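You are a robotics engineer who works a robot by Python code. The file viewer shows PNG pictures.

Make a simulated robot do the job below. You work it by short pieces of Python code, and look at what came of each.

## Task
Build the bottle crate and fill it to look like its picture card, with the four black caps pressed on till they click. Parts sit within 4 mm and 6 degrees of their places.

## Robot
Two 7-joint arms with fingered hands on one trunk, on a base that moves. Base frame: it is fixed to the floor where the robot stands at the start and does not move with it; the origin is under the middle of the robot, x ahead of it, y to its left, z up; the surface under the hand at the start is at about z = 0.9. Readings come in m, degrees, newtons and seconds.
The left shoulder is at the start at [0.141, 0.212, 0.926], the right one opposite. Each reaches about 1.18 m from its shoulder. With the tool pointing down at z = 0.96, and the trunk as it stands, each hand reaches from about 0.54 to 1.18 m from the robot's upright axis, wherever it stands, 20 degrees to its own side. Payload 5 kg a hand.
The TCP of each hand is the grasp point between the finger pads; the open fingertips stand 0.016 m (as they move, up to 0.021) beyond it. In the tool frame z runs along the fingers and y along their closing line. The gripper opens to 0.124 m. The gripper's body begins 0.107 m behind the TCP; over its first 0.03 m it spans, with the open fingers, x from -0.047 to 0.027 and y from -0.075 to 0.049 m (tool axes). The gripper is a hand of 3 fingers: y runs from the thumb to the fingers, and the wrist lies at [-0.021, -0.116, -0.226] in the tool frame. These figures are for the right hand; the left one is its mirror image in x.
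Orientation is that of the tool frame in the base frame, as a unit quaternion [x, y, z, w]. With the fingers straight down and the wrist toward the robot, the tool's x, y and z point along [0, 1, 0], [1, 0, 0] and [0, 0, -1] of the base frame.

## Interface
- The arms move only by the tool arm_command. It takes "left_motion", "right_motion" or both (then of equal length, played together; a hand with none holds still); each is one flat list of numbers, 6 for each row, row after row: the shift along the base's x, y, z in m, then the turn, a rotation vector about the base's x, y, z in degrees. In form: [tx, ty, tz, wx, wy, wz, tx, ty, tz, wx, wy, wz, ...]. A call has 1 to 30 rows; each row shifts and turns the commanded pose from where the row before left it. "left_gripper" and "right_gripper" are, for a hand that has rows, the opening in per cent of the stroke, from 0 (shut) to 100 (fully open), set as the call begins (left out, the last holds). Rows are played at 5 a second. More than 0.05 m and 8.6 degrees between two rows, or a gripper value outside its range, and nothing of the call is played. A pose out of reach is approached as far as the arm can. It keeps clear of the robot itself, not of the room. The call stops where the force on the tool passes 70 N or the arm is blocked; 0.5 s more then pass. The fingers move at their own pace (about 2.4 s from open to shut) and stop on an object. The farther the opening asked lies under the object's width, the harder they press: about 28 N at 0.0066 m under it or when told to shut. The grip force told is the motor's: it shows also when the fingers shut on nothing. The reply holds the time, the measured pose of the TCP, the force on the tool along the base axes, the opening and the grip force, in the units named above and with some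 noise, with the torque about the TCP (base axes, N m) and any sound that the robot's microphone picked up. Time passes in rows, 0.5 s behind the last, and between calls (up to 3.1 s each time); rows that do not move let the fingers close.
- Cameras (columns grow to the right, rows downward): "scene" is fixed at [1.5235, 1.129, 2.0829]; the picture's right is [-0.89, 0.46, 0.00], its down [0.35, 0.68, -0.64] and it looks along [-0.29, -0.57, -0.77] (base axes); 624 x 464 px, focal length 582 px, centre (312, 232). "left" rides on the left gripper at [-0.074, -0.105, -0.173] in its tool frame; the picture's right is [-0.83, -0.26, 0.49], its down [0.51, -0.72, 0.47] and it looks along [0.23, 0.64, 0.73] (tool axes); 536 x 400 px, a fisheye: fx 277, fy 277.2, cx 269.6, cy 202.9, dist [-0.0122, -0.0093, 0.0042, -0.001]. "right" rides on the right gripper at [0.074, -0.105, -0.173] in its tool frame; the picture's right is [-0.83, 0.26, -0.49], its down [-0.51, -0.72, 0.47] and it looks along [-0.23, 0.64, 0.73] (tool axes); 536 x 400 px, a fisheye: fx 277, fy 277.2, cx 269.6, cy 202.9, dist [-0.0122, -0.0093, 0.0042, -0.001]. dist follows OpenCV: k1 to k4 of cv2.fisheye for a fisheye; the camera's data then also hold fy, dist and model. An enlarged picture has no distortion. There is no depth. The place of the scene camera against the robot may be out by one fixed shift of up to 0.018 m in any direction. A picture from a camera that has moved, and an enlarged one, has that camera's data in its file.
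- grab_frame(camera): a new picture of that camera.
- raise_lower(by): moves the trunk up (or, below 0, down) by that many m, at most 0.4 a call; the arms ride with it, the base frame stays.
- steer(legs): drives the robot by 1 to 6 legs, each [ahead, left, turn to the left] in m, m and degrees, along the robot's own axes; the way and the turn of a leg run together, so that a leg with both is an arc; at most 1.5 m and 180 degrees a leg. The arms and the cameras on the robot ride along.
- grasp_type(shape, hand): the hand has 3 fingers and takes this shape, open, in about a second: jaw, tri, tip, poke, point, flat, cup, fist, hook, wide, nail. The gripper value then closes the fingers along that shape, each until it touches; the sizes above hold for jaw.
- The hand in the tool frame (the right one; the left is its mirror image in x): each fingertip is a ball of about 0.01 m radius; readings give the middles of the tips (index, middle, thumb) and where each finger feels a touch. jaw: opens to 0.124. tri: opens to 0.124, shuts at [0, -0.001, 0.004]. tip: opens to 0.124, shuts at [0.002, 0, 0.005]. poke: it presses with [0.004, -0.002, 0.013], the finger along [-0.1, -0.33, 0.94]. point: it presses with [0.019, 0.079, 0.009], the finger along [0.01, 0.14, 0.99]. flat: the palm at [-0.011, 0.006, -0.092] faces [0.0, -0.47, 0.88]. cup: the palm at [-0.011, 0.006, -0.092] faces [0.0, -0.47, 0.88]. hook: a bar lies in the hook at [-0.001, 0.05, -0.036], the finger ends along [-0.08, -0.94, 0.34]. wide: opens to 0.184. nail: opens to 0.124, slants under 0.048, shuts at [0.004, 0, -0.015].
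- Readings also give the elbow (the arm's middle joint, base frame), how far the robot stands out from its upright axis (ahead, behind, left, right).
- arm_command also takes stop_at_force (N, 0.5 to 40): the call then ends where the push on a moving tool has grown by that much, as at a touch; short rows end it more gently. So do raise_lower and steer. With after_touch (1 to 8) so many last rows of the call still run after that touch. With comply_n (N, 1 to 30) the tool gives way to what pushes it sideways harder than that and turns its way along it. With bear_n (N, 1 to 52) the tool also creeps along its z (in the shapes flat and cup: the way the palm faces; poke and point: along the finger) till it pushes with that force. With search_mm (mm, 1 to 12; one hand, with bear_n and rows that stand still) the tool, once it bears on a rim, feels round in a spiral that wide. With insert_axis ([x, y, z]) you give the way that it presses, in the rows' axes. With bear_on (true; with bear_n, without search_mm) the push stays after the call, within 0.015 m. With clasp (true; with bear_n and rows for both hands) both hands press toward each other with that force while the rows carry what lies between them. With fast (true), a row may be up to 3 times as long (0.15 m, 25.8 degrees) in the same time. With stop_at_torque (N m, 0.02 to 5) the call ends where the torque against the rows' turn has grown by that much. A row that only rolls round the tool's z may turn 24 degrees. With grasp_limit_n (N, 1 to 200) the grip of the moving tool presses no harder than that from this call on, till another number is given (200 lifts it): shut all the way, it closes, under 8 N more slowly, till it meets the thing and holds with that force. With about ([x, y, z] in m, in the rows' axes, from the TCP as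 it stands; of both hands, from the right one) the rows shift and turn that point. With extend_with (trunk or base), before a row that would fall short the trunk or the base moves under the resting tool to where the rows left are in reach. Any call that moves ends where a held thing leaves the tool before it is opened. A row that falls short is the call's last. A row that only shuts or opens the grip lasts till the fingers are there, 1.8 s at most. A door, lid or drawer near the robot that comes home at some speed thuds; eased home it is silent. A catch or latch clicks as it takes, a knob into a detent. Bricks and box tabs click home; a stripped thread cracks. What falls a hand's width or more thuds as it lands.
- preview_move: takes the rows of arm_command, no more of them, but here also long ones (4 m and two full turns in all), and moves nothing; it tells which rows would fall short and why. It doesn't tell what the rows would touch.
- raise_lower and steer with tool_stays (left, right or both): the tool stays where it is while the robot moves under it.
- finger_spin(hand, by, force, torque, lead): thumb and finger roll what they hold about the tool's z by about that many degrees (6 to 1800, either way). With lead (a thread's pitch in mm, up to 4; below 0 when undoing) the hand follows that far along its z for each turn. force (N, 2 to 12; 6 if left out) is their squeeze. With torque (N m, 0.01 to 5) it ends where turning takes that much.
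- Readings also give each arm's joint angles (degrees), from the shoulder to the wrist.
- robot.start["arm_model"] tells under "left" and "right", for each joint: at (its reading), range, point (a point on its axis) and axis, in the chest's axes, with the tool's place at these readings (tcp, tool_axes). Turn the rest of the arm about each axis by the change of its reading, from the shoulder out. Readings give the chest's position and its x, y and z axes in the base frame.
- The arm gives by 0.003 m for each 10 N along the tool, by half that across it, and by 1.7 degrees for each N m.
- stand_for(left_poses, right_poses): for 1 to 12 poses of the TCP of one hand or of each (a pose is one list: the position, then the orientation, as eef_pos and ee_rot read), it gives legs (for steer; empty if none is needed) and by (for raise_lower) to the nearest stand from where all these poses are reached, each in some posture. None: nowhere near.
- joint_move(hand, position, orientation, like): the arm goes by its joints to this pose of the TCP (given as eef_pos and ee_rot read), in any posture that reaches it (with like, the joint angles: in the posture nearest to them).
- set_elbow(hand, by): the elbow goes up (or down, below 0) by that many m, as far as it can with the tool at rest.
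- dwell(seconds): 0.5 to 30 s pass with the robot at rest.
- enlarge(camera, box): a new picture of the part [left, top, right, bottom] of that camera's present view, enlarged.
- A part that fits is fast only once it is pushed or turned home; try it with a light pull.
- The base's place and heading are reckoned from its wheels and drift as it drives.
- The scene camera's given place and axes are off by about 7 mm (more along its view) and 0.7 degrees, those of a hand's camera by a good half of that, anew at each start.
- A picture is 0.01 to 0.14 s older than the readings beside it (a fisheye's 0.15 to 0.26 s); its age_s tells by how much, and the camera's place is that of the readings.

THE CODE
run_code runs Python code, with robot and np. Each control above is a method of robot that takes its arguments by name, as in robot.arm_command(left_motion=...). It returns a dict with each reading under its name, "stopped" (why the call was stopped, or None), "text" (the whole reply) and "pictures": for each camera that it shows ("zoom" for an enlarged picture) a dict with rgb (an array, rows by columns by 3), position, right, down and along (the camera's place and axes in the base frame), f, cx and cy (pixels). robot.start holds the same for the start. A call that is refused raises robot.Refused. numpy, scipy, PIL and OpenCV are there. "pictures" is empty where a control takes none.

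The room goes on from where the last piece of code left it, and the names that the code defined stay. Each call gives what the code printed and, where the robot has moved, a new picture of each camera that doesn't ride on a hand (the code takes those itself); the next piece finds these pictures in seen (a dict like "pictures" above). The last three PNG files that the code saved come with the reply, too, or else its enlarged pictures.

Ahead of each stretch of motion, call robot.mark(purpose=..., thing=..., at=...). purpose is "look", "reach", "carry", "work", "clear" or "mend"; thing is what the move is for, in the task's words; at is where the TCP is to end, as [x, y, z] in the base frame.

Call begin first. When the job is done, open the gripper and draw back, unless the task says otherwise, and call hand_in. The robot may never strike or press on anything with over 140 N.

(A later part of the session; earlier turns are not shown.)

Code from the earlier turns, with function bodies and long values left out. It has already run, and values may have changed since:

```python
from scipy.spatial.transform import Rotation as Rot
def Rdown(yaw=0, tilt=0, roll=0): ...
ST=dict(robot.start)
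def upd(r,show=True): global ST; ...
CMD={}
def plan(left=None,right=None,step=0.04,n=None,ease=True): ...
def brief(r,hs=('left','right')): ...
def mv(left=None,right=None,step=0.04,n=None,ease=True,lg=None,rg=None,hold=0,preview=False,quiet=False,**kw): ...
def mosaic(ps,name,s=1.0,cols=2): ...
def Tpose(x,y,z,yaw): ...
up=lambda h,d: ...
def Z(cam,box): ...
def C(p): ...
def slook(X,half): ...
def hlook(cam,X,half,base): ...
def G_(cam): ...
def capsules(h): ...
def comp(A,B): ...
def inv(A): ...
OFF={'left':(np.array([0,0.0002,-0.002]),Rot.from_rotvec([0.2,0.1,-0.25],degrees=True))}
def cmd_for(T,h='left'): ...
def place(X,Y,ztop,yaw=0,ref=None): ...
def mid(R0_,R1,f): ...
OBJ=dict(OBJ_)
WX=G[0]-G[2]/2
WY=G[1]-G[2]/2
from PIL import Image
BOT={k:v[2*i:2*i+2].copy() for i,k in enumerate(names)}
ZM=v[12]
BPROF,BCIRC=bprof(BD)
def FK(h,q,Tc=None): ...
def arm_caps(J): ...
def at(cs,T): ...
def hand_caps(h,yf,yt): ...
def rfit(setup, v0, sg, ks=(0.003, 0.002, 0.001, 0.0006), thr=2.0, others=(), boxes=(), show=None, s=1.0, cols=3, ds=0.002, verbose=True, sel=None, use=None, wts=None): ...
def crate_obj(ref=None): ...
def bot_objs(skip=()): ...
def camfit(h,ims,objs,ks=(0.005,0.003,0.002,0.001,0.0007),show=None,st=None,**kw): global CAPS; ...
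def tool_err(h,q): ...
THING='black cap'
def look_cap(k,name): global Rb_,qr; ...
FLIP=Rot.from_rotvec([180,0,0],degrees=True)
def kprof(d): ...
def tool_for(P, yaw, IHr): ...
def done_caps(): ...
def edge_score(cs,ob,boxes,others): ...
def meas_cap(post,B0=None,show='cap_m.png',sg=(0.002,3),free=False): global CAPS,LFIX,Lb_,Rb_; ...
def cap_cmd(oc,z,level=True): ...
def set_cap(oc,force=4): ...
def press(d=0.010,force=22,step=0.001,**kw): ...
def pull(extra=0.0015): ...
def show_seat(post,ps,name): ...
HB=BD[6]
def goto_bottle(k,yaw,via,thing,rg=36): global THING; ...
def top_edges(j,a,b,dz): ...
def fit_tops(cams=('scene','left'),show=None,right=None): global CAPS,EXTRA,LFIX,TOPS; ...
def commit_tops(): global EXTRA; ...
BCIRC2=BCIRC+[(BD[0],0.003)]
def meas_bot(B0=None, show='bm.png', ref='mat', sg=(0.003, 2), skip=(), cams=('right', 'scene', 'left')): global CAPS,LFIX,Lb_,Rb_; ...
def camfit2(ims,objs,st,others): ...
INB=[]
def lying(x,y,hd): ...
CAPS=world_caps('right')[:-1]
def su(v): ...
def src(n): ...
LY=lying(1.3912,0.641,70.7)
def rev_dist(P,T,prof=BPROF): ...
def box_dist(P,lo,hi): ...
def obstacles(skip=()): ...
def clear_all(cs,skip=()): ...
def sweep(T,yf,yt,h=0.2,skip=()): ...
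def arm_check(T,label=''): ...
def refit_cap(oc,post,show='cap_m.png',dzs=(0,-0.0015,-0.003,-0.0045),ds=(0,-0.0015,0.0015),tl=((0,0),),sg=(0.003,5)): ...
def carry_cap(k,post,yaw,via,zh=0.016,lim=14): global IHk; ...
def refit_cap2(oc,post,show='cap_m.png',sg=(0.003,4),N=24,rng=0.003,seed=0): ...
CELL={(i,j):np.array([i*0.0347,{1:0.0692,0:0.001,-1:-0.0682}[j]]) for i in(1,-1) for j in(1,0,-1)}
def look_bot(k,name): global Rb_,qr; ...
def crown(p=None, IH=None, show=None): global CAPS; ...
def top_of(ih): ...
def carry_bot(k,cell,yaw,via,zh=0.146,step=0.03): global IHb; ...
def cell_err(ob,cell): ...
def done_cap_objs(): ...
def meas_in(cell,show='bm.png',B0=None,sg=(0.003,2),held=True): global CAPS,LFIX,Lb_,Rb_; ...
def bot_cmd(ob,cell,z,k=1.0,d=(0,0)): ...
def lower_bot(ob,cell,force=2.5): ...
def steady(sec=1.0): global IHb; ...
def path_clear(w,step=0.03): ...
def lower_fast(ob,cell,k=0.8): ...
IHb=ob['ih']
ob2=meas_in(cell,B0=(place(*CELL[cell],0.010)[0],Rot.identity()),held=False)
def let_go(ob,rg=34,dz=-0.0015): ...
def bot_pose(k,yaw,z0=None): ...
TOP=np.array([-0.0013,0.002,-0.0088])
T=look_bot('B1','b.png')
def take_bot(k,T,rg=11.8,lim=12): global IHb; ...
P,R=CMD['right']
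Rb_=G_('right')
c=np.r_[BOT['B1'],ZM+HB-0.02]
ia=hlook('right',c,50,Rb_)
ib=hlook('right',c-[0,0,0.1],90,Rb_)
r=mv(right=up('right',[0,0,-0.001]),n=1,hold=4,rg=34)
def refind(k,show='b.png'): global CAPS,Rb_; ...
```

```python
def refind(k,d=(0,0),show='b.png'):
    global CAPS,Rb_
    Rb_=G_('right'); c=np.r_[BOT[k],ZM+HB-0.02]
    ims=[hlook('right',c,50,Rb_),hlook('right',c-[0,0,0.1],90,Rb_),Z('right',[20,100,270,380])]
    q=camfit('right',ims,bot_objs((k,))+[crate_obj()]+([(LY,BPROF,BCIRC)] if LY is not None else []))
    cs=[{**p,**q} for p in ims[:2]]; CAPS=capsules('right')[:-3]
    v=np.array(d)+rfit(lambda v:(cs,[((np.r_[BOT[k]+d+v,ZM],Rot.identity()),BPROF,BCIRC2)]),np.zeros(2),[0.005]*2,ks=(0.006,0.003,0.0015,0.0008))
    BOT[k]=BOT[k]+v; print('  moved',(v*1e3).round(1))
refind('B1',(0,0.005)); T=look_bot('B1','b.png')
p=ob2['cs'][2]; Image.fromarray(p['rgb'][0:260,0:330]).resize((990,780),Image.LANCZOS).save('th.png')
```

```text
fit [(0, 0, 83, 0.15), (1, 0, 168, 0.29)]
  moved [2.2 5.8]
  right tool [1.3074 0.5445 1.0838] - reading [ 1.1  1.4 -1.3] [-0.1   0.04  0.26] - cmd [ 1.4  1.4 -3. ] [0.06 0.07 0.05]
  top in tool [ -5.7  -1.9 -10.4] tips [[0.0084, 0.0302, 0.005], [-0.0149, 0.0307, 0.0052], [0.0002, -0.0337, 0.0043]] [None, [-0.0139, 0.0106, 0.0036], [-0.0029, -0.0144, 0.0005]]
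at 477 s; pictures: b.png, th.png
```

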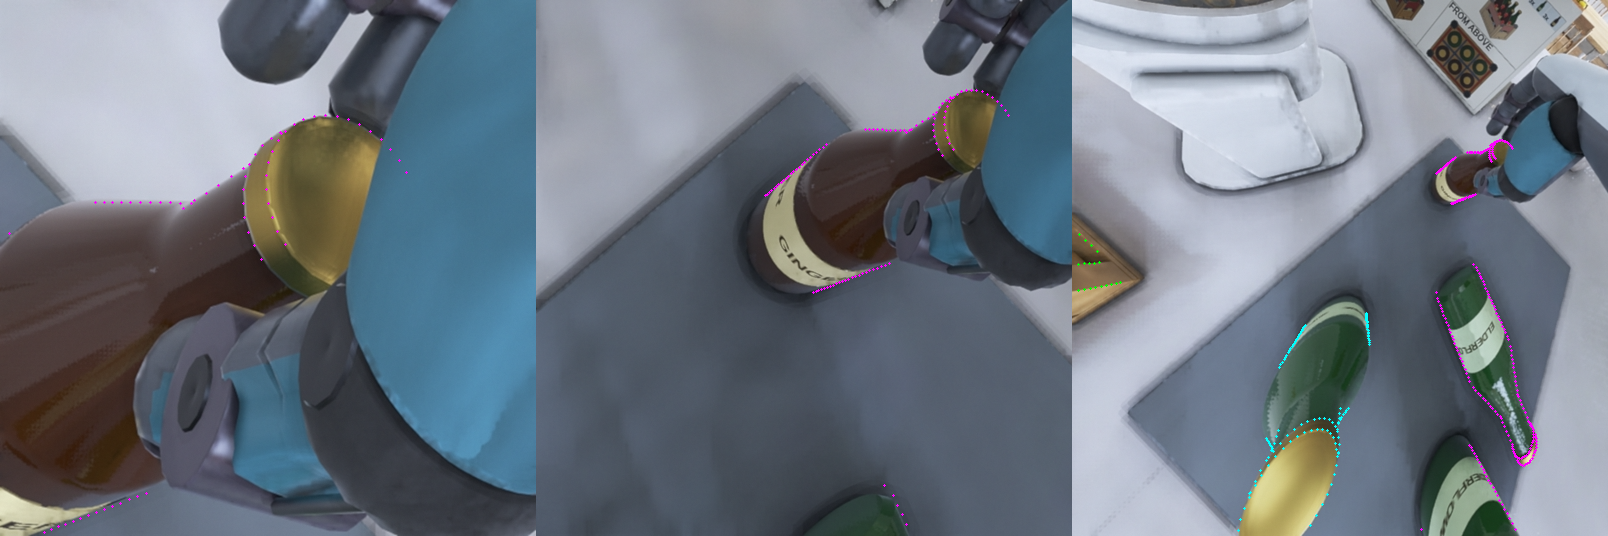

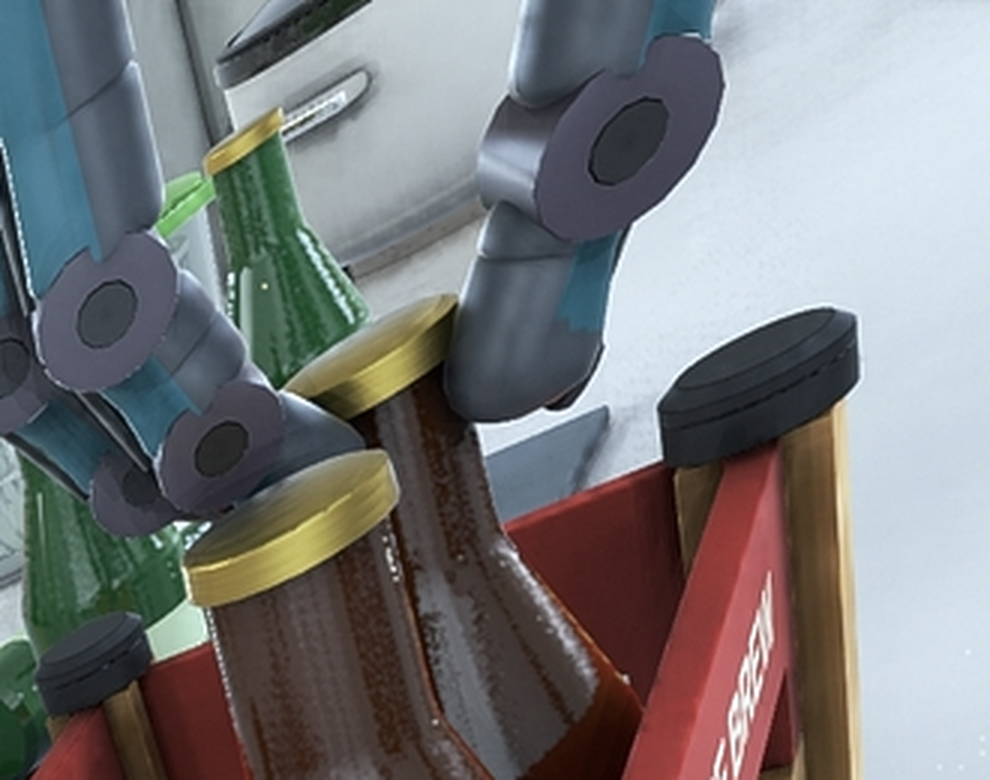

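```python
TOP=np.array([-0.0018,0.0018,-0.019])
def bot_pose(k,yaw,z0=None):
    R=Rdown(yaw); return np.r_[BOT[k],(ZM if z0 is None else z0)+HB]-R.apply(TOP),R
def take_bot(k,T,rg=11.0,lim=13,purpose='reach'):
    global IHb
    t=T[1].inv().apply(np.r_[BOT[k],ZM+HB]-T[0]); a0,_=crown(IH=(t+[0,0,HB],FLIP)); t=(t+top_of(a0))/2
    P,R=CMD['right']; Pn=P+R.apply(t-TOP)
    robot.mark(purpose=purpose,thing=THING,at=list(map(float,Pn)))
    r=mv(right=(Pn,R),n=1,hold=6,rg=rg,grasp_limit_n=lim)
    IH0=(TOP+[0,0,HB],FLIP); a,ia=crown(IH=IH0); print(r['right_fingertips'])
    ok=lambda r,ih:(not r['stopped']) and 7<r['right_grip_force']<17 and r['right_width']>0.0165 and all(x is not None for x in (r.get('right_touch') or [None])) and -0.004<top_of(ih)[0]<0.0005
    IHb=a
    if not ok(r,a): mosaic(ia,'c1.png',1,2); print('CHECK GRIP'); return False
    robot.mark(purpose='carry',thing=THING,at=list(map(float,Pn+[0,0,0.008])))
    r=mv(right=(Pn+[0,0,0.008],R),n=2,hold=2); b,ib=crown(IH=a); print(r['right_fingertips']); mosaic([ia[0],ib[0],ib[1]],'c1.png',1,3); IHb=b
    good=ok(r,b) and r['right_force'][2]<-3 and np.linalg.norm((top_of(b)-top_of(a))[:2])<0.001
    print('HELD' if good else 'CHECK GRIP'); return good
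good=take_bot('B1',T,purpose='mend')
```

```text
top in tool [-6.08 -1.45 -9.61] bottom [ -6.4  -0.1 178.6] sd [0.14 0.03 0.2  0.01 0.04]
t=478.6 stopped=None
 right p=[1.3079, 0.549, 1.0764] F=[-0.2, -1.0, 0.0] T=[-0.01, 0.0, 0.0] w=0.0215 g=11.1 q=[102.0, 39.2, -102.9, 80.7, 75.7, -45.9, 30.4] elb=[1.758, 0.8664, 1.3828]
  * left_mean force: [-0.19, 0.28, -0.03]
  * right_mean force: [-0.17, -0.02, 0.09]
  * right_touch: [[0.0033, 0.0142, 0.005], [-0.0114, 0.0127, 0.0056], [-0.0023, -0.0099, 0.0031]]
  * right joints allow a turn about the tool's z of: [150.0, -90.0]
  top in tool [ -2.57   3.14 -18.03] bottom [ -2.3   3.6 170.2] sd [0.15 0.03 0.2  0.01 0.04]
[[0.0098, 0.0198, 0.005], [-0.0163, 0.0197, 0.004], [0.0003, -0.019, 0.0031]]
t=479.7 stopped=None
 right p=[1.3064, 0.5491, 1.0849] F=[-0.5, 0.2, -5.3] T=[0.02, -0.01, 0.03] w=0.0189 g=12.9 q=[102.4, 39.3, -102.4, 80.8, 76.2, -46.6, 30.0] elb=[1.7596, 0.8717, 1.3844]
  * left_mean force: [0.21, -0.07, -0.22]
  * right_mean force: [-0.14, 0.38, -4.77]
  * right_touch: [[0.0038, 0.0135, 0.0057], [-0.0123, 0.0132, 0.005], [-0.0024, -0.0101, 0.0027]]
  * right joints allow a turn about the tool's z of: [150.0, -90.0]
  top in tool [ -3.06   3.51 -16.84] bottom [ -3.9   0.9 171.4] sd [0.16 0.03 0.21 0.01 0.04]
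[[0.0079, 0.0188, 0.0053], [-0.0161, 0.0197, 0.0046], [0.0, -0.0177, 0.0026]]
HELD
at 480 s; pictures: scene, c1.png
```

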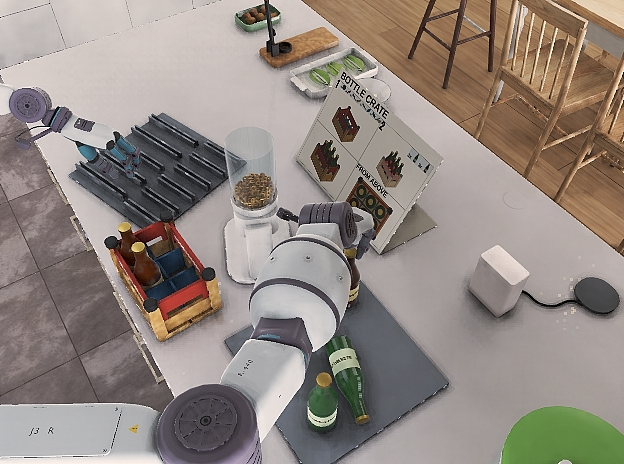

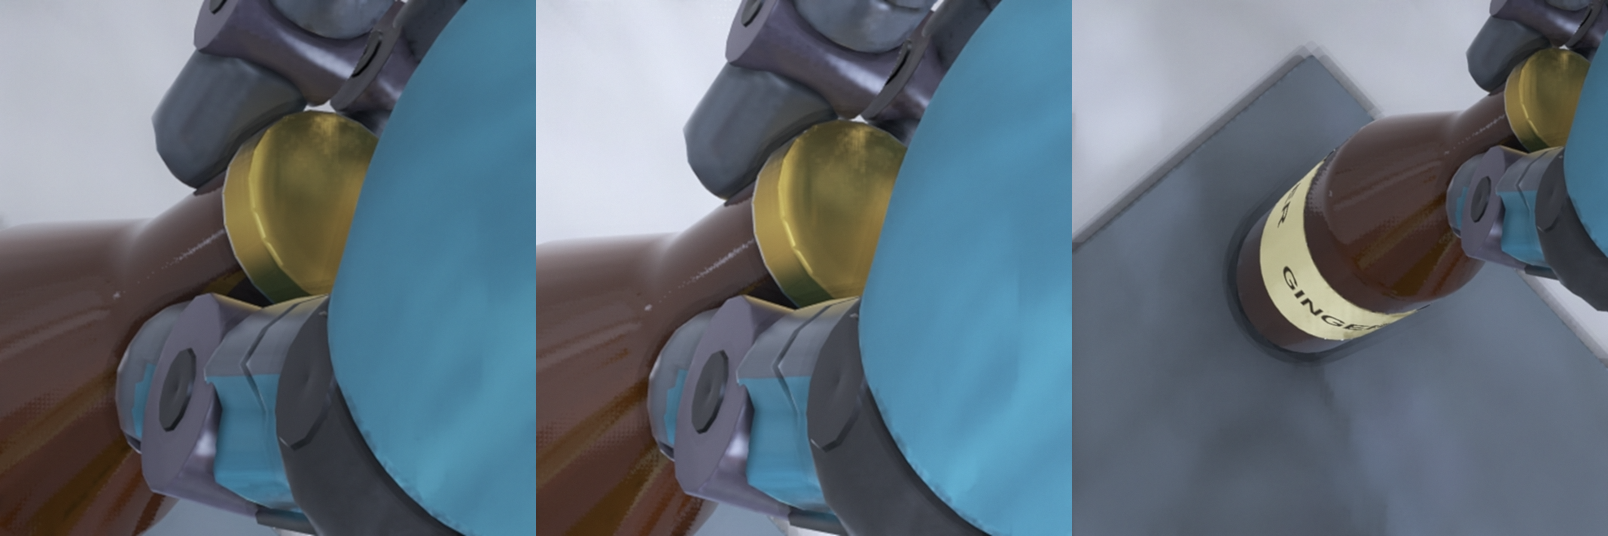

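```python
cell=(-1,-1); BOT.pop('B1',None); P0,R0_=CMD['right']; z=P0[2]+0.004
w=[(np.array([1.36,0.525,z]),R0_),(np.array([1.44,0.488,z]),R0_),(np.array([1.53,0.48,z]),R0_)]
robot.mark(purpose='carry',thing=THING,at=list(map(float,tool_for(place(*CELL[cell],0.010)[0],200,IHb)[0])))
if path_clear(w)>0.012:
    r=mv(right=w,step=0.028); b,ib=crown(IH=IHb,show='c1.png'); print(r['right_fingertips'],'drift',((top_of(b)-top_of(IHb))*1e3).round(2)); IHb=b
```

```text
rows 9 bottle (0.0195, 'G1', [1.494, 0.483, 1.09]) hand (0.0418, 'column')
t=482.1 stopped=None
 right p=[1.5292, 0.4797, 1.089] F=[0.1, 0.0, -4.3] T=[0.02, 0.01, -0.02] w=0.0189 g=12.8 q=[105.1, 49.4, -104.5, 119.1, 55.5, -58.4, 62.4] elb=[1.8166, 0.9337, 1.3969]
  * right_touch: [[0.0039, 0.0134, 0.0047], [-0.0118, 0.013, 0.0049], [-0.0018, -0.0104, 0.0022]]
  * right joints allow a turn about the tool's z of: [120.0, -210.0]
  top in tool [ -3.04   2.8  -17.48] bottom [ -2.6   1.5 170.7] sd [0.15 0.03 0.2  0.01 0.04]
[[0.0079, 0.0188, 0.0053], [-0.0161, 0.0197, 0.0046], [0.0, -0.0177, 0.0026]] drift [ 0.02 -0.7  -0.64]
at 482 s; pictures: scene, c1.png
```

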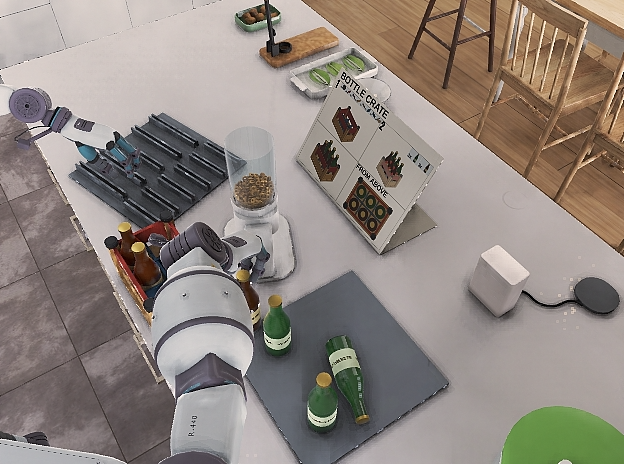

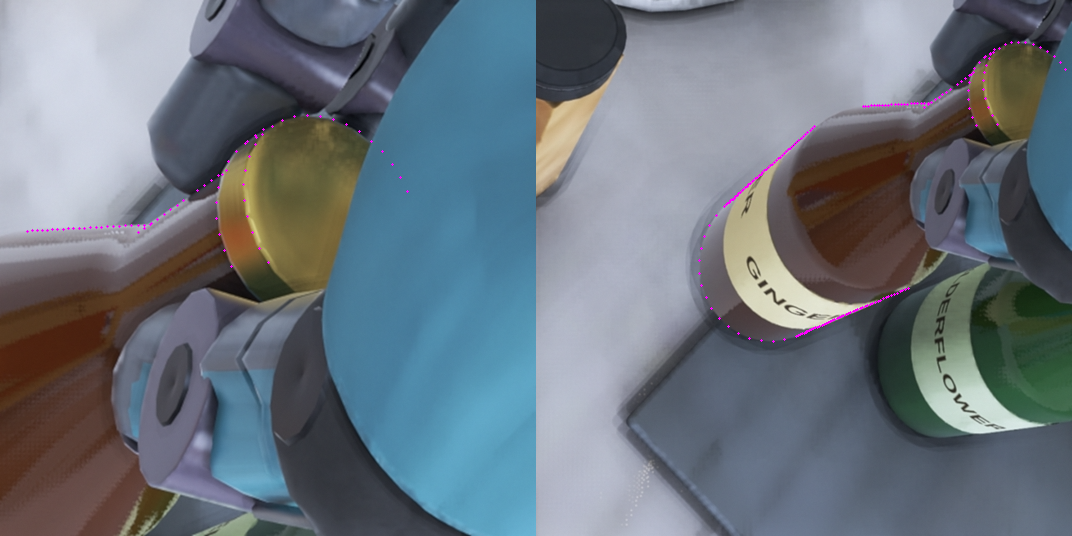

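```python
def carry_bot(k,cell,yaw,via,zh=0.147):
    Th=cmd_for(tool_for(place(*(CELL[cell]*[0.97,0.985]),zh)[0],yaw,(np.array([-0.0015,0.0005,IHb[0][2]]),FLIP)),'right'); P0,R0_=CMD['right']
    robot.mark(purpose='carry',thing=THING,at=list(map(float,Th[0]-[0,0,zh-0.01])))
    BOT.pop(k,None)
    return [(np.array(p),mid(R0_,Th[1],f)) for p,f in via(P0,Th[0])]+[Th]
def crate_clear(w,step=0.03):
    PS,n=plan(None,w,step); Tc=Tpose(*OBJ['crate1']); worst=9
    for P_,R_ in PS['right']:
        B=comp(inv(Tc),comp((P_+OFF['right'][0],R_),IHb))[0]; dx=max(abs(B[0])-WX-0.015,0); dy=max(abs(B[1])-WY-0.015,0)
        worst=min(worst,np.hypot(max(np.hypot(dx,dy)-0.029,0),max(B[2]-0.1375,0)))
    print('crate',round(worst*1e3,1)); return worst
w=carry_bot('B1',cell,200,lambda P0,Pt:[(P0+[0.025,0,0.06],0),(np.array([1.60,0.472,1.205]),0),(np.array([1.645,0.435,1.236]),0.5),(Pt+[-0.004,0.025,0.010],1)])
if path_clear(w)>0.012 and crate_clear(w)>0.007:
    r=mv(right=w,step=0.028)
    if not r['stopped']: ob=meas_in(cell)
```

```text
rows 11 bottle (0.0218, 'in1', [1.673, 0.354, 1.22]) hand (0.0851, 'G1')
crate 9.5
t=485.0 stopped=None
 right p=[1.6737, 0.354, 1.2182] F=[-0.1, -0.6, -4.6] T=[0.0, -0.03, -0.02] w=0.0194 g=12.6 q=[116.8, 37.1, -97.0, 134.0, 65.9, -76.2, 82.8] elb=[1.7675, 0.8536, 1.4909]
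  * right_touch: [[0.0047, 0.0126, 0.0052], [-0.012, 0.0118, 0.0041], [-0.0022, -0.0107, 0.0025]]
  * right joints allow a turn about the tool's z of: [140.0, -240.0]
  left cam [ 0.6  0.5 -0. ] [-0.02  0.03 -0.05]
  right tool [1.6761 0.3547 1.2172] - reading [ 2.4  0.7 -1. ] [ 0.21 -0.26 -0.7 ] - cmd [ 2.9  0.7 -3. ] [ 0.37 -0.23 -0.9 ]
  fit [(0, 0, 77, 0.2), (1, 0, 161, 0.21), (2, 0, 181, 0.43), (3, 0, 97, 0.22)]
  lean [-0.87  0.09] in tool [ -1.3   1.5 172.1] top [ -3.4   3.  -16.1]
  in crate: bottom - cell [0.31 0.97] z 142.7 top - cell [3.16 0.63]
at 485 s; pictures: scene
```

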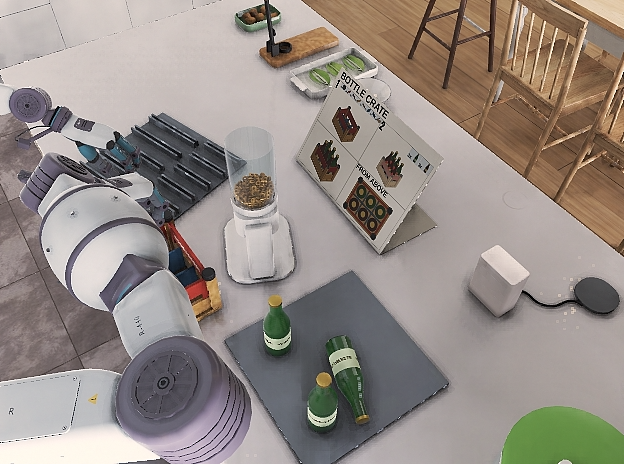

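View /workdir/runs/start0/bm.png

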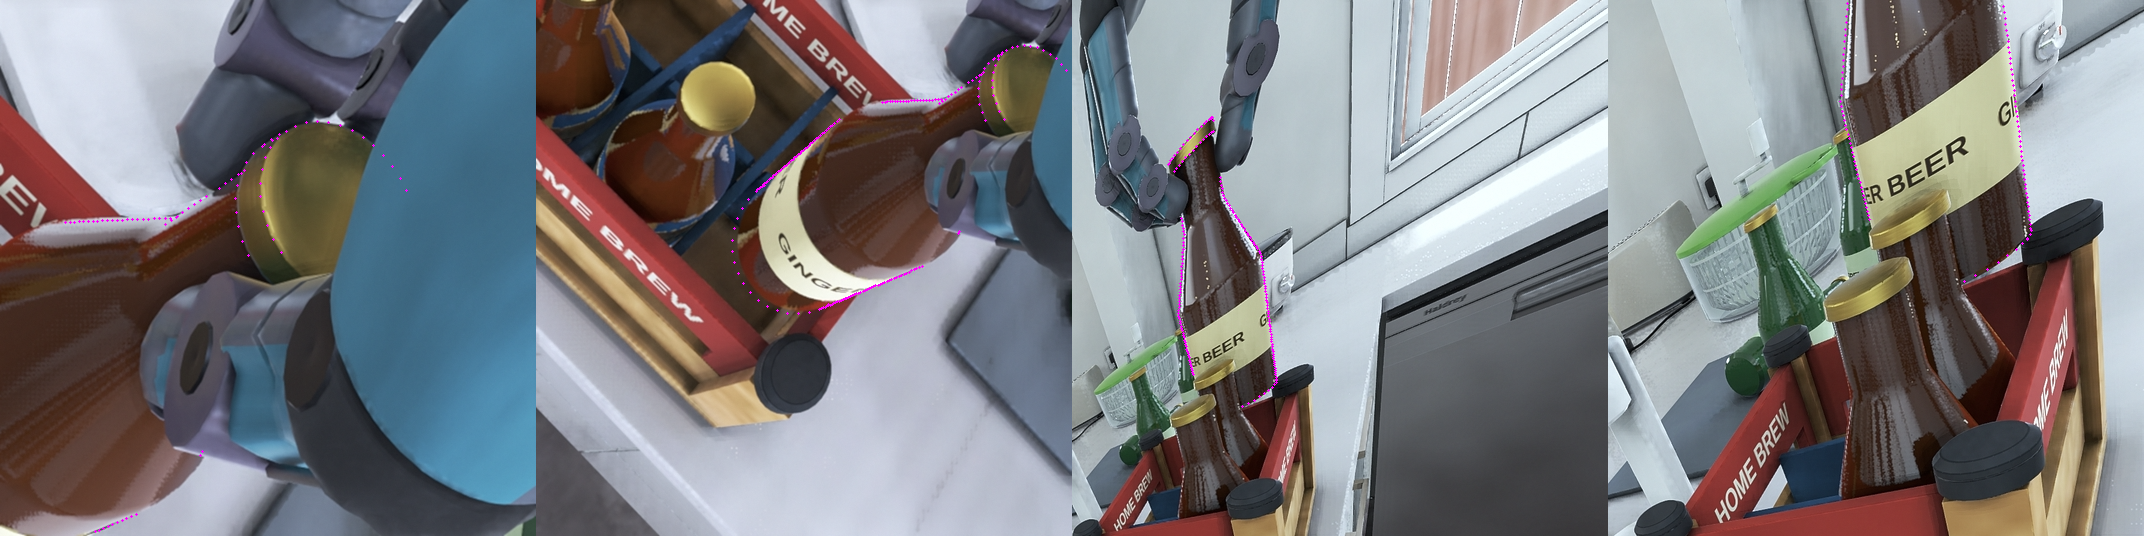

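```python
IHb=ob['ih']; r,z=lower_bot(ob,cell)
ob2=meas_in(cell); print('open hand',clear_all(at(hand_caps('right',0.031,-0.033),ob2['Tt'])))
```

```text
t=491.3 stopped=stopped in row 13 (right hand): the force on the tool changed by as much as was asked; the commanded pose now lies on the row's line, as far along as the tool got
 right p=[1.6758, 0.3541, 1.0834] F=[-0.4, 0.3, -3.1] T=[0.03, -0.03, 0.01] w=0.0193 g=13.1 q=[105.3, 35.7, -106.2, 134.8, 45.9, -74.3, 89.2] elb=[1.745, 0.8439, 1.4072]
  * right_touch: [[0.0039, 0.0134, 0.005], [-0.0123, 0.013, 0.004], [-0.0024, -0.0109, 0.003]]
  * right joints allow a turn about the tool's z of: [90.0, -250.0]
  * stopped in row 13 (right hand): the force on the tool changed by as much as was asked; the commanded pose now lies on the row's line, as far along as the tool got
bottom in crate (mm) 5.8 floor 11.799999999999999
  left cam [-0.8 -0.8 -0.2] [ 0.06 -0.12  0.08]
  right tool [1.6783 0.3544 1.0826] - reading [ 2.5  0.3 -0.8] [ 0.01 -0.22 -0.57] - cmd [ 2.3 -0.3 -0.8] [ 0.23 -0.05 -0.87]
  fit [(0, 0, 74, 0.08), (1, 0, 113, 0.1), (2, 0, 67, 0.38), (3, 0, 67, 0.32)]
  lean [ 0.55 -0.25] in tool [ -3.1   2.1 171.5] top [ -3.7   2.8 -16.7]
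  in crate: bottom - cell [ 2.29 -0.17] z 8.7 top - cell [0.5  0.67]
open hand [(np.float64(27.7), 'in1', 1), (np.float64(90.7), 'in0', 1)]
at 491 s; pictures: scene
```

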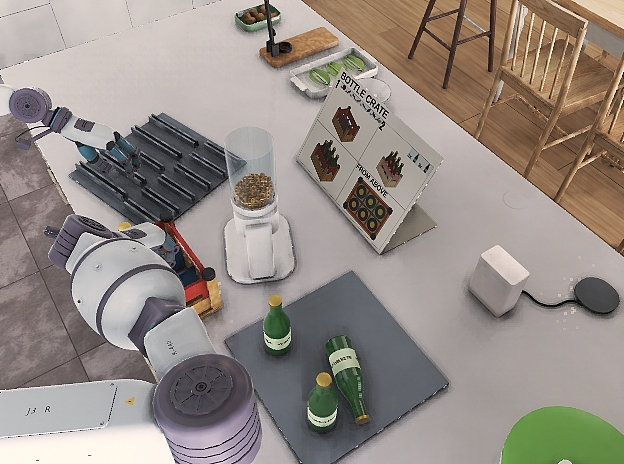

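```python
def let_go(ob,rg=34,dz=-0.001):
    INB.append(((ob['B'][0],Rot.identity()),BPROF))
    P0,R0_=CMD['right']; robot.mark(purpose='clear',thing=THING,at=list(map(float,P0+[0,0,0.04])))
    return mv(right=(P0+[0,0,dz],R0_),n=1,hold=2,rg=rg)
r=let_go(ob2)
sv=list(INB)
for j in(1,0,-1):
    s=str(j)
    for yaw in(180,190,200,210,220,230):
        T_=tool_for(place(*CELL[(1,j)],0.009)[0],yaw,(TOP+[0,0,HB],FLIP)); s+='  %d: %s'%(yaw,[float(clear_all(at(hand_caps('right',yf,yt),T_))[0][0]) for yf,yt in((0.019,-0.018),(0.027,-0.028))])
    print(s); INB.append(((place(*CELL[(1,j)],0.009)[0],Rot.identity()),BPROF))
INB[:]=sv
r=goto_bottle('G1',205,lambda P0,Pt:[(P0+[0,0,0.048],0),(np.array([1.655,0.39,1.155]),0.3),(np.array([1.53,0.54,1.155]),1)],'green bottle',rg=34)
T=look_bot('G1','b.png')
```

```text
t=493.1 stopped=None
 right p=[1.6758, 0.3553, 1.0822] F=[-0.2, -0.5, 0.3] T=[0.03, -0.03, 0.01] w=0.0423 g=0.0 q=[105.1, 35.7, -106.3, 134.8, 45.6, -74.4, 89.3] elb=[1.7469, 0.8428, 1.4061]
  * left_mean force: [-0.12, 0.33, 0.11]
  * right_mean force: [0.68, -0.16, -0.5]
  * right joints allow a turn about the tool's z of: [90.0, -250.0]
1  180: [10.6, 2.3]  190: [10.3, 2.4]  200: [11.8, 5.0]  210: [14.8, 9.6]  220: [18.9, 15.5]  230: [23.9, 22.1]
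0  180: [9.6, 1.3]  190: [9.1, 1.0]  200: [10.4, 3.4]  210: [13.2, 7.9]  220: [17.0, 13.7]  230: [12.2, 9.4]
-1  180: [7.9, -0.6]  190: [7.7, -0.5]  200: [9.2, 2.3]  210: [12.2, 7.1]  220: [16.4, 13.1]  230: [13.1, 10.3]
t=496.1 stopped=None
 right p=[1.4967, 0.5656, 1.0749] F=[-0.1, -0.1, 0.7] T=[0.01, -0.06, -0.02] w=0.0423 g=0.1 q=[106.1, 56.5, -107.9, 113.4, 63.1, -48.0, 44.6] elb=[1.8574, 0.9745, 1.3984]
  * right joints allow a turn about the tool's z of: [130.0, -200.0]
  right tool [1.5    0.5663 1.0781] - reading [3.3 0.7 3.2] [-0.01 -0.51  0.28] - cmd [0.1 2.2 2.9] [ 0.11 -0.32 -0.22]
  top in tool [ -0.2   0.3 -16.1] tips [[0.0088, 0.0306, 0.0053], [-0.0163, 0.0306, 0.0039], [-0.0014, -0.0325, 0.0031]] [[0.0039, 0.0134, 0.005], [-0.0123, 0.013, 0.004], [-0.0024, -0.0109, 0.003]]
at 496 s; pictures: scene, b.png
```

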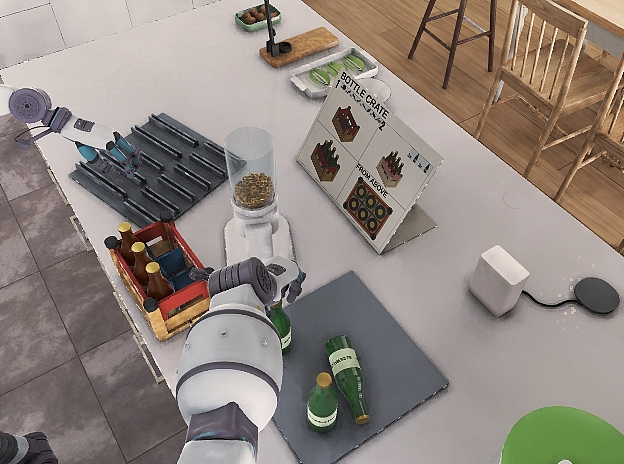

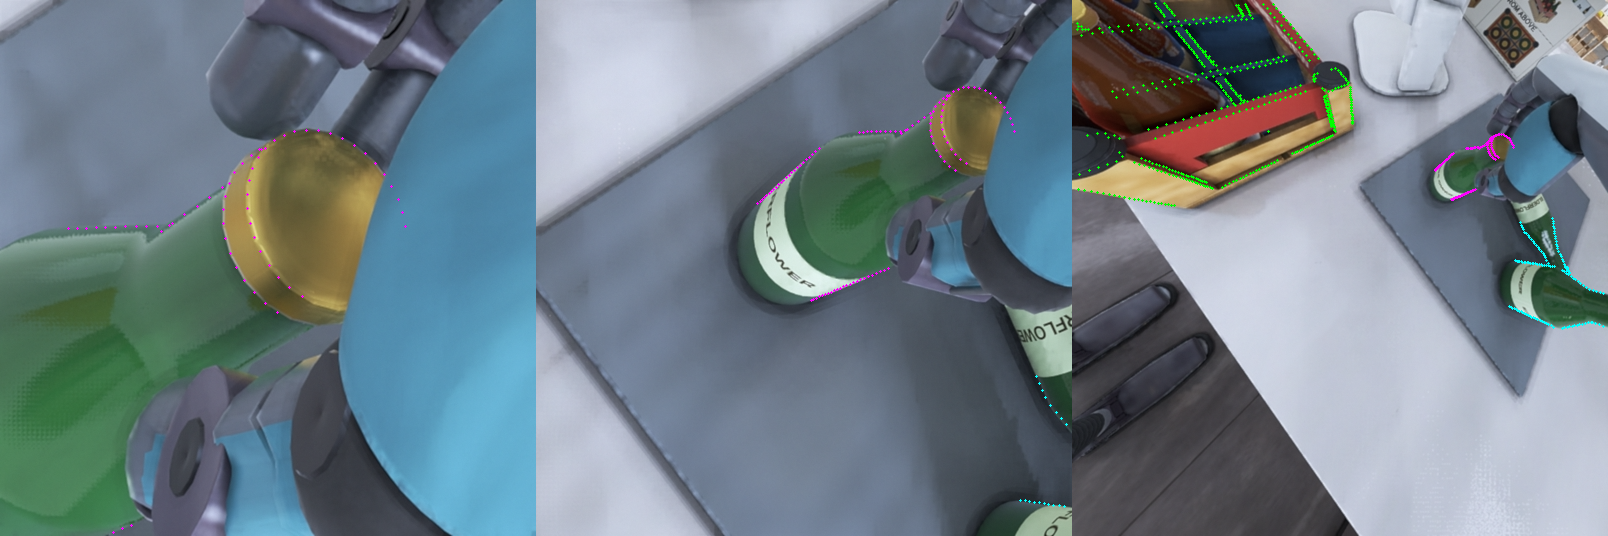

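```python
good=take_bot('G1',T)
```

```text
top in tool [  0.18  -0.51 -17.35] bottom [ -0.3   1.3 170.9] sd [0.13 0.02 0.18 0.01 0.03]
t=497.9 stopped=None
 right p=[1.501, 0.563, 1.0719] F=[0.2, 0.1, -0.6] T=[0.02, 0.02, -0.05] w=0.0216 g=9.3 q=[105.8, 56.6, -107.9, 113.8, 62.3, -48.0, 45.2] elb=[1.8612, 0.9747, 1.3945]
  * left_mean force: [0.02, -0.23, 0.03]
  * right_mean force: [0.44, -0.12, -0.27]
  * right_touch: [[0.0046, 0.0131, 0.0052], [-0.0105, 0.0116, 0.0038], [-0.0008, -0.0112, 0.0034]]
  * right joints allow a turn about the tool's z of: [130.0, -200.0]
  top in tool [ -3.84   5.72 -16.97] bottom [ -0.9   0.7 171.2] sd [0.15 0.02 0.2  0.02 0.05]
[[0.0093, 0.0189, 0.0048], [-0.016, 0.0189, 0.0036], [-0.0002, -0.02, 0.0029]]
t=498.8 stopped=None
 right p=[1.5004, 0.5638, 1.0787] F=[1.7, 0.0, -5.2] T=[0.01, 0.02, 0.0] w=0.02 g=13.0 q=[106.2, 56.8, -107.5, 114.0, 63.1, -48.6, 44.8] elb=[1.8635, 0.9739, 1.3963]
  * left_mean force: [0.56, 0.5, 0.06]
  * right_mean force: [0.36, 0.16, -5.19]
  * right_touch: [[0.0047, 0.0117, 0.0049], [-0.0116, 0.0127, 0.0042], [-0.0009, -0.0103, 0.0039]]
  * right joints allow a turn about the tool's z of: [130.0, -200.0]
  top in tool [ -3.25   2.28 -18.82] bottom [  0.    0.6 169.4] sd [0.16 0.02 0.21 0.01 0.04]
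[[0.0079, 0.0186, 0.0056], [-0.016, 0.0189, 0.0036], [-0.0004, -0.0186, 0.0025]]
CHECK GRIP
at 499 s; pictures: scene, c1.png
```

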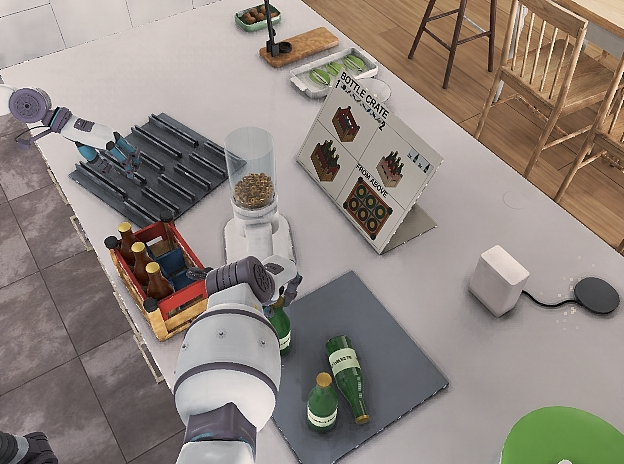

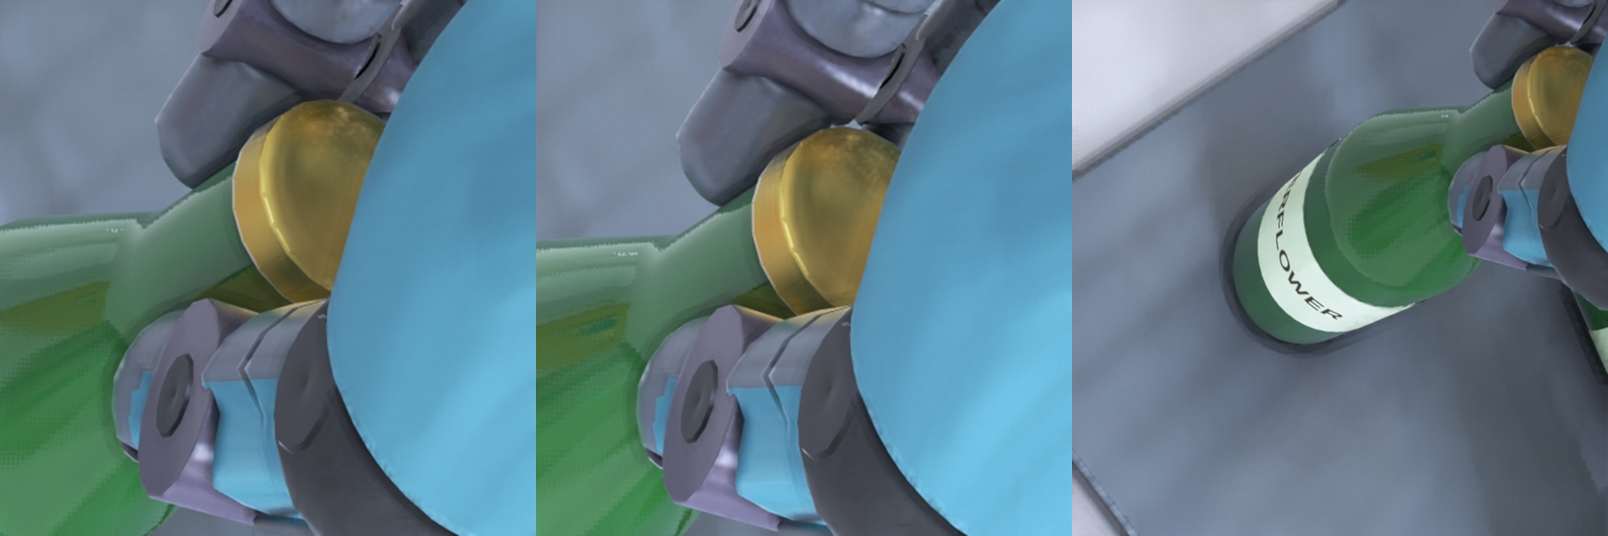

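```python
def low_leg(k,cell,pts,yaw):
    global IHb
    BOT.pop(k,None); P0,R0_=CMD['right']; z=P0[2]+0.004; R1=cmd_for((P0,Rdown(yaw)),'right')[1]
    w=[(np.r_[p,z],mid(R0_,R1,(i+1)/len(pts))) for i,p in enumerate(pts)]
    robot.mark(purpose='carry',thing=THING,at=list(map(float,tool_for(place(*CELL[cell],0.010)[0],yaw,IHb)[0])))
    if path_clear(w)<0.012: return False
    r=mv(right=w,step=0.028); b,ib=crown(IH=IHb,show='c1.png'); d=top_of(b)-top_of(IHb); print(r['right_fingertips'],'drift',(d*1e3).round(2)); IHb=b
    return (not r['stopped']) and abs(d[0])<0.0007 and np.linalg.norm(d)<0.0015 and r['right_width']>0.017 and top_of(b)[0]>-0.0042
cell=(1,1)
if low_leg('G1',cell,[(1.545,0.53),(1.585,0.49)],215):
    w=carry_bot('G1',cell,220,lambda P0,Pt:[(P0+[0.008,-0.008,0.07],0.2),(np.array([1.602,0.462,1.21]),0.6),(np.array([1.606,0.42,1.238]),1),(Pt+[0,0.03,0.013],1)])
    if path_clear(w)>0.012 and crate_clear(w)>0.007:
        r=mv(right=w,step=0.028)
        if not r['stopped']: ob=meas_in(cell)
```

```text
rows 5 bottle (0.1002, 'in2', [1.585, 0.49, 1.085]) hand (0.0841, 'column')
t=500.3 stopped=None
 right p=[1.5842, 0.4911, 1.0847] F=[0.0, 0.4, -4.9] T=[0.01, -0.01, -0.01] w=0.0194 g=12.7 q=[106.6, 55.3, -107.5, 124.6, 60.5, -49.5, 47.0] elb=[1.8516, 0.9658, 1.4003]
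  * right_touch: [[0.0048, 0.0126, 0.0051], [-0.0117, 0.0128, 0.0043], [-0.0011, -0.011, 0.0041]]
  * right joints allow a turn about the tool's z of: [120.0, -210.0]
  top in tool [ -3.13   1.96 -19.37] bottom [  2.1  -3.9 168.7] sd [0.14 0.02 0.18 0.01 0.04]
[[0.0091, 0.0183, 0.0049], [-0.016, 0.0189, 0.0036], [-0.0004, -0.0186, 0.0025]] drift [ 0.11 -0.32 -0.55]
rows 14 bottle (0.0171, 'in2', [1.607, 0.342, 1.235]) hand (0.08070000000000001, 'hopper')
crate 9.5
t=503.7 stopped=None
 right p=[1.6078, 0.2202, 1.2188] F=[0.6, -0.1, -4.1] T=[0.02, 0.03, -0.01] w=0.0194 g=12.5 q=[115.9, 23.1, -99.0, 114.9, 71.3, -60.2, 61.3] elb=[1.7204, 0.7475, 1.5012]
  * right_touch: [[0.005, 0.0122, 0.0054], [-0.0105, 0.0122, 0.004], [-0.0008, -0.0105, 0.0028]]
  * right joints allow a turn about the tool's z of: [160.0, -210.0]
  left cam [0.9 0.8 0.7] [-0.    0.05 -0.05]
  right tool [1.6145 0.2177 1.2154] - reading [ 6.7 -2.5 -3.4] [ 0.9   1.35 -0.76] - cmd [ 5.7 -0.  -2.8] [ 0.89  1.35 -1.07]
  fit [(0, 0, 73, 0.15), (1, 0, 164, 0.18), (2, 0, 173, 0.19), (3, 0, 155, 0.15)]
  lean [-1.53 -0.67] in tool [  1.4  -1.9 174. ] top [ -5.1   5.  -14. ]
  in crate: bottom - cell [-4.34 -1.65] z 138.9 top - cell [0.74 0.45]
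at 504 s; pictures: scene, c1.png
```

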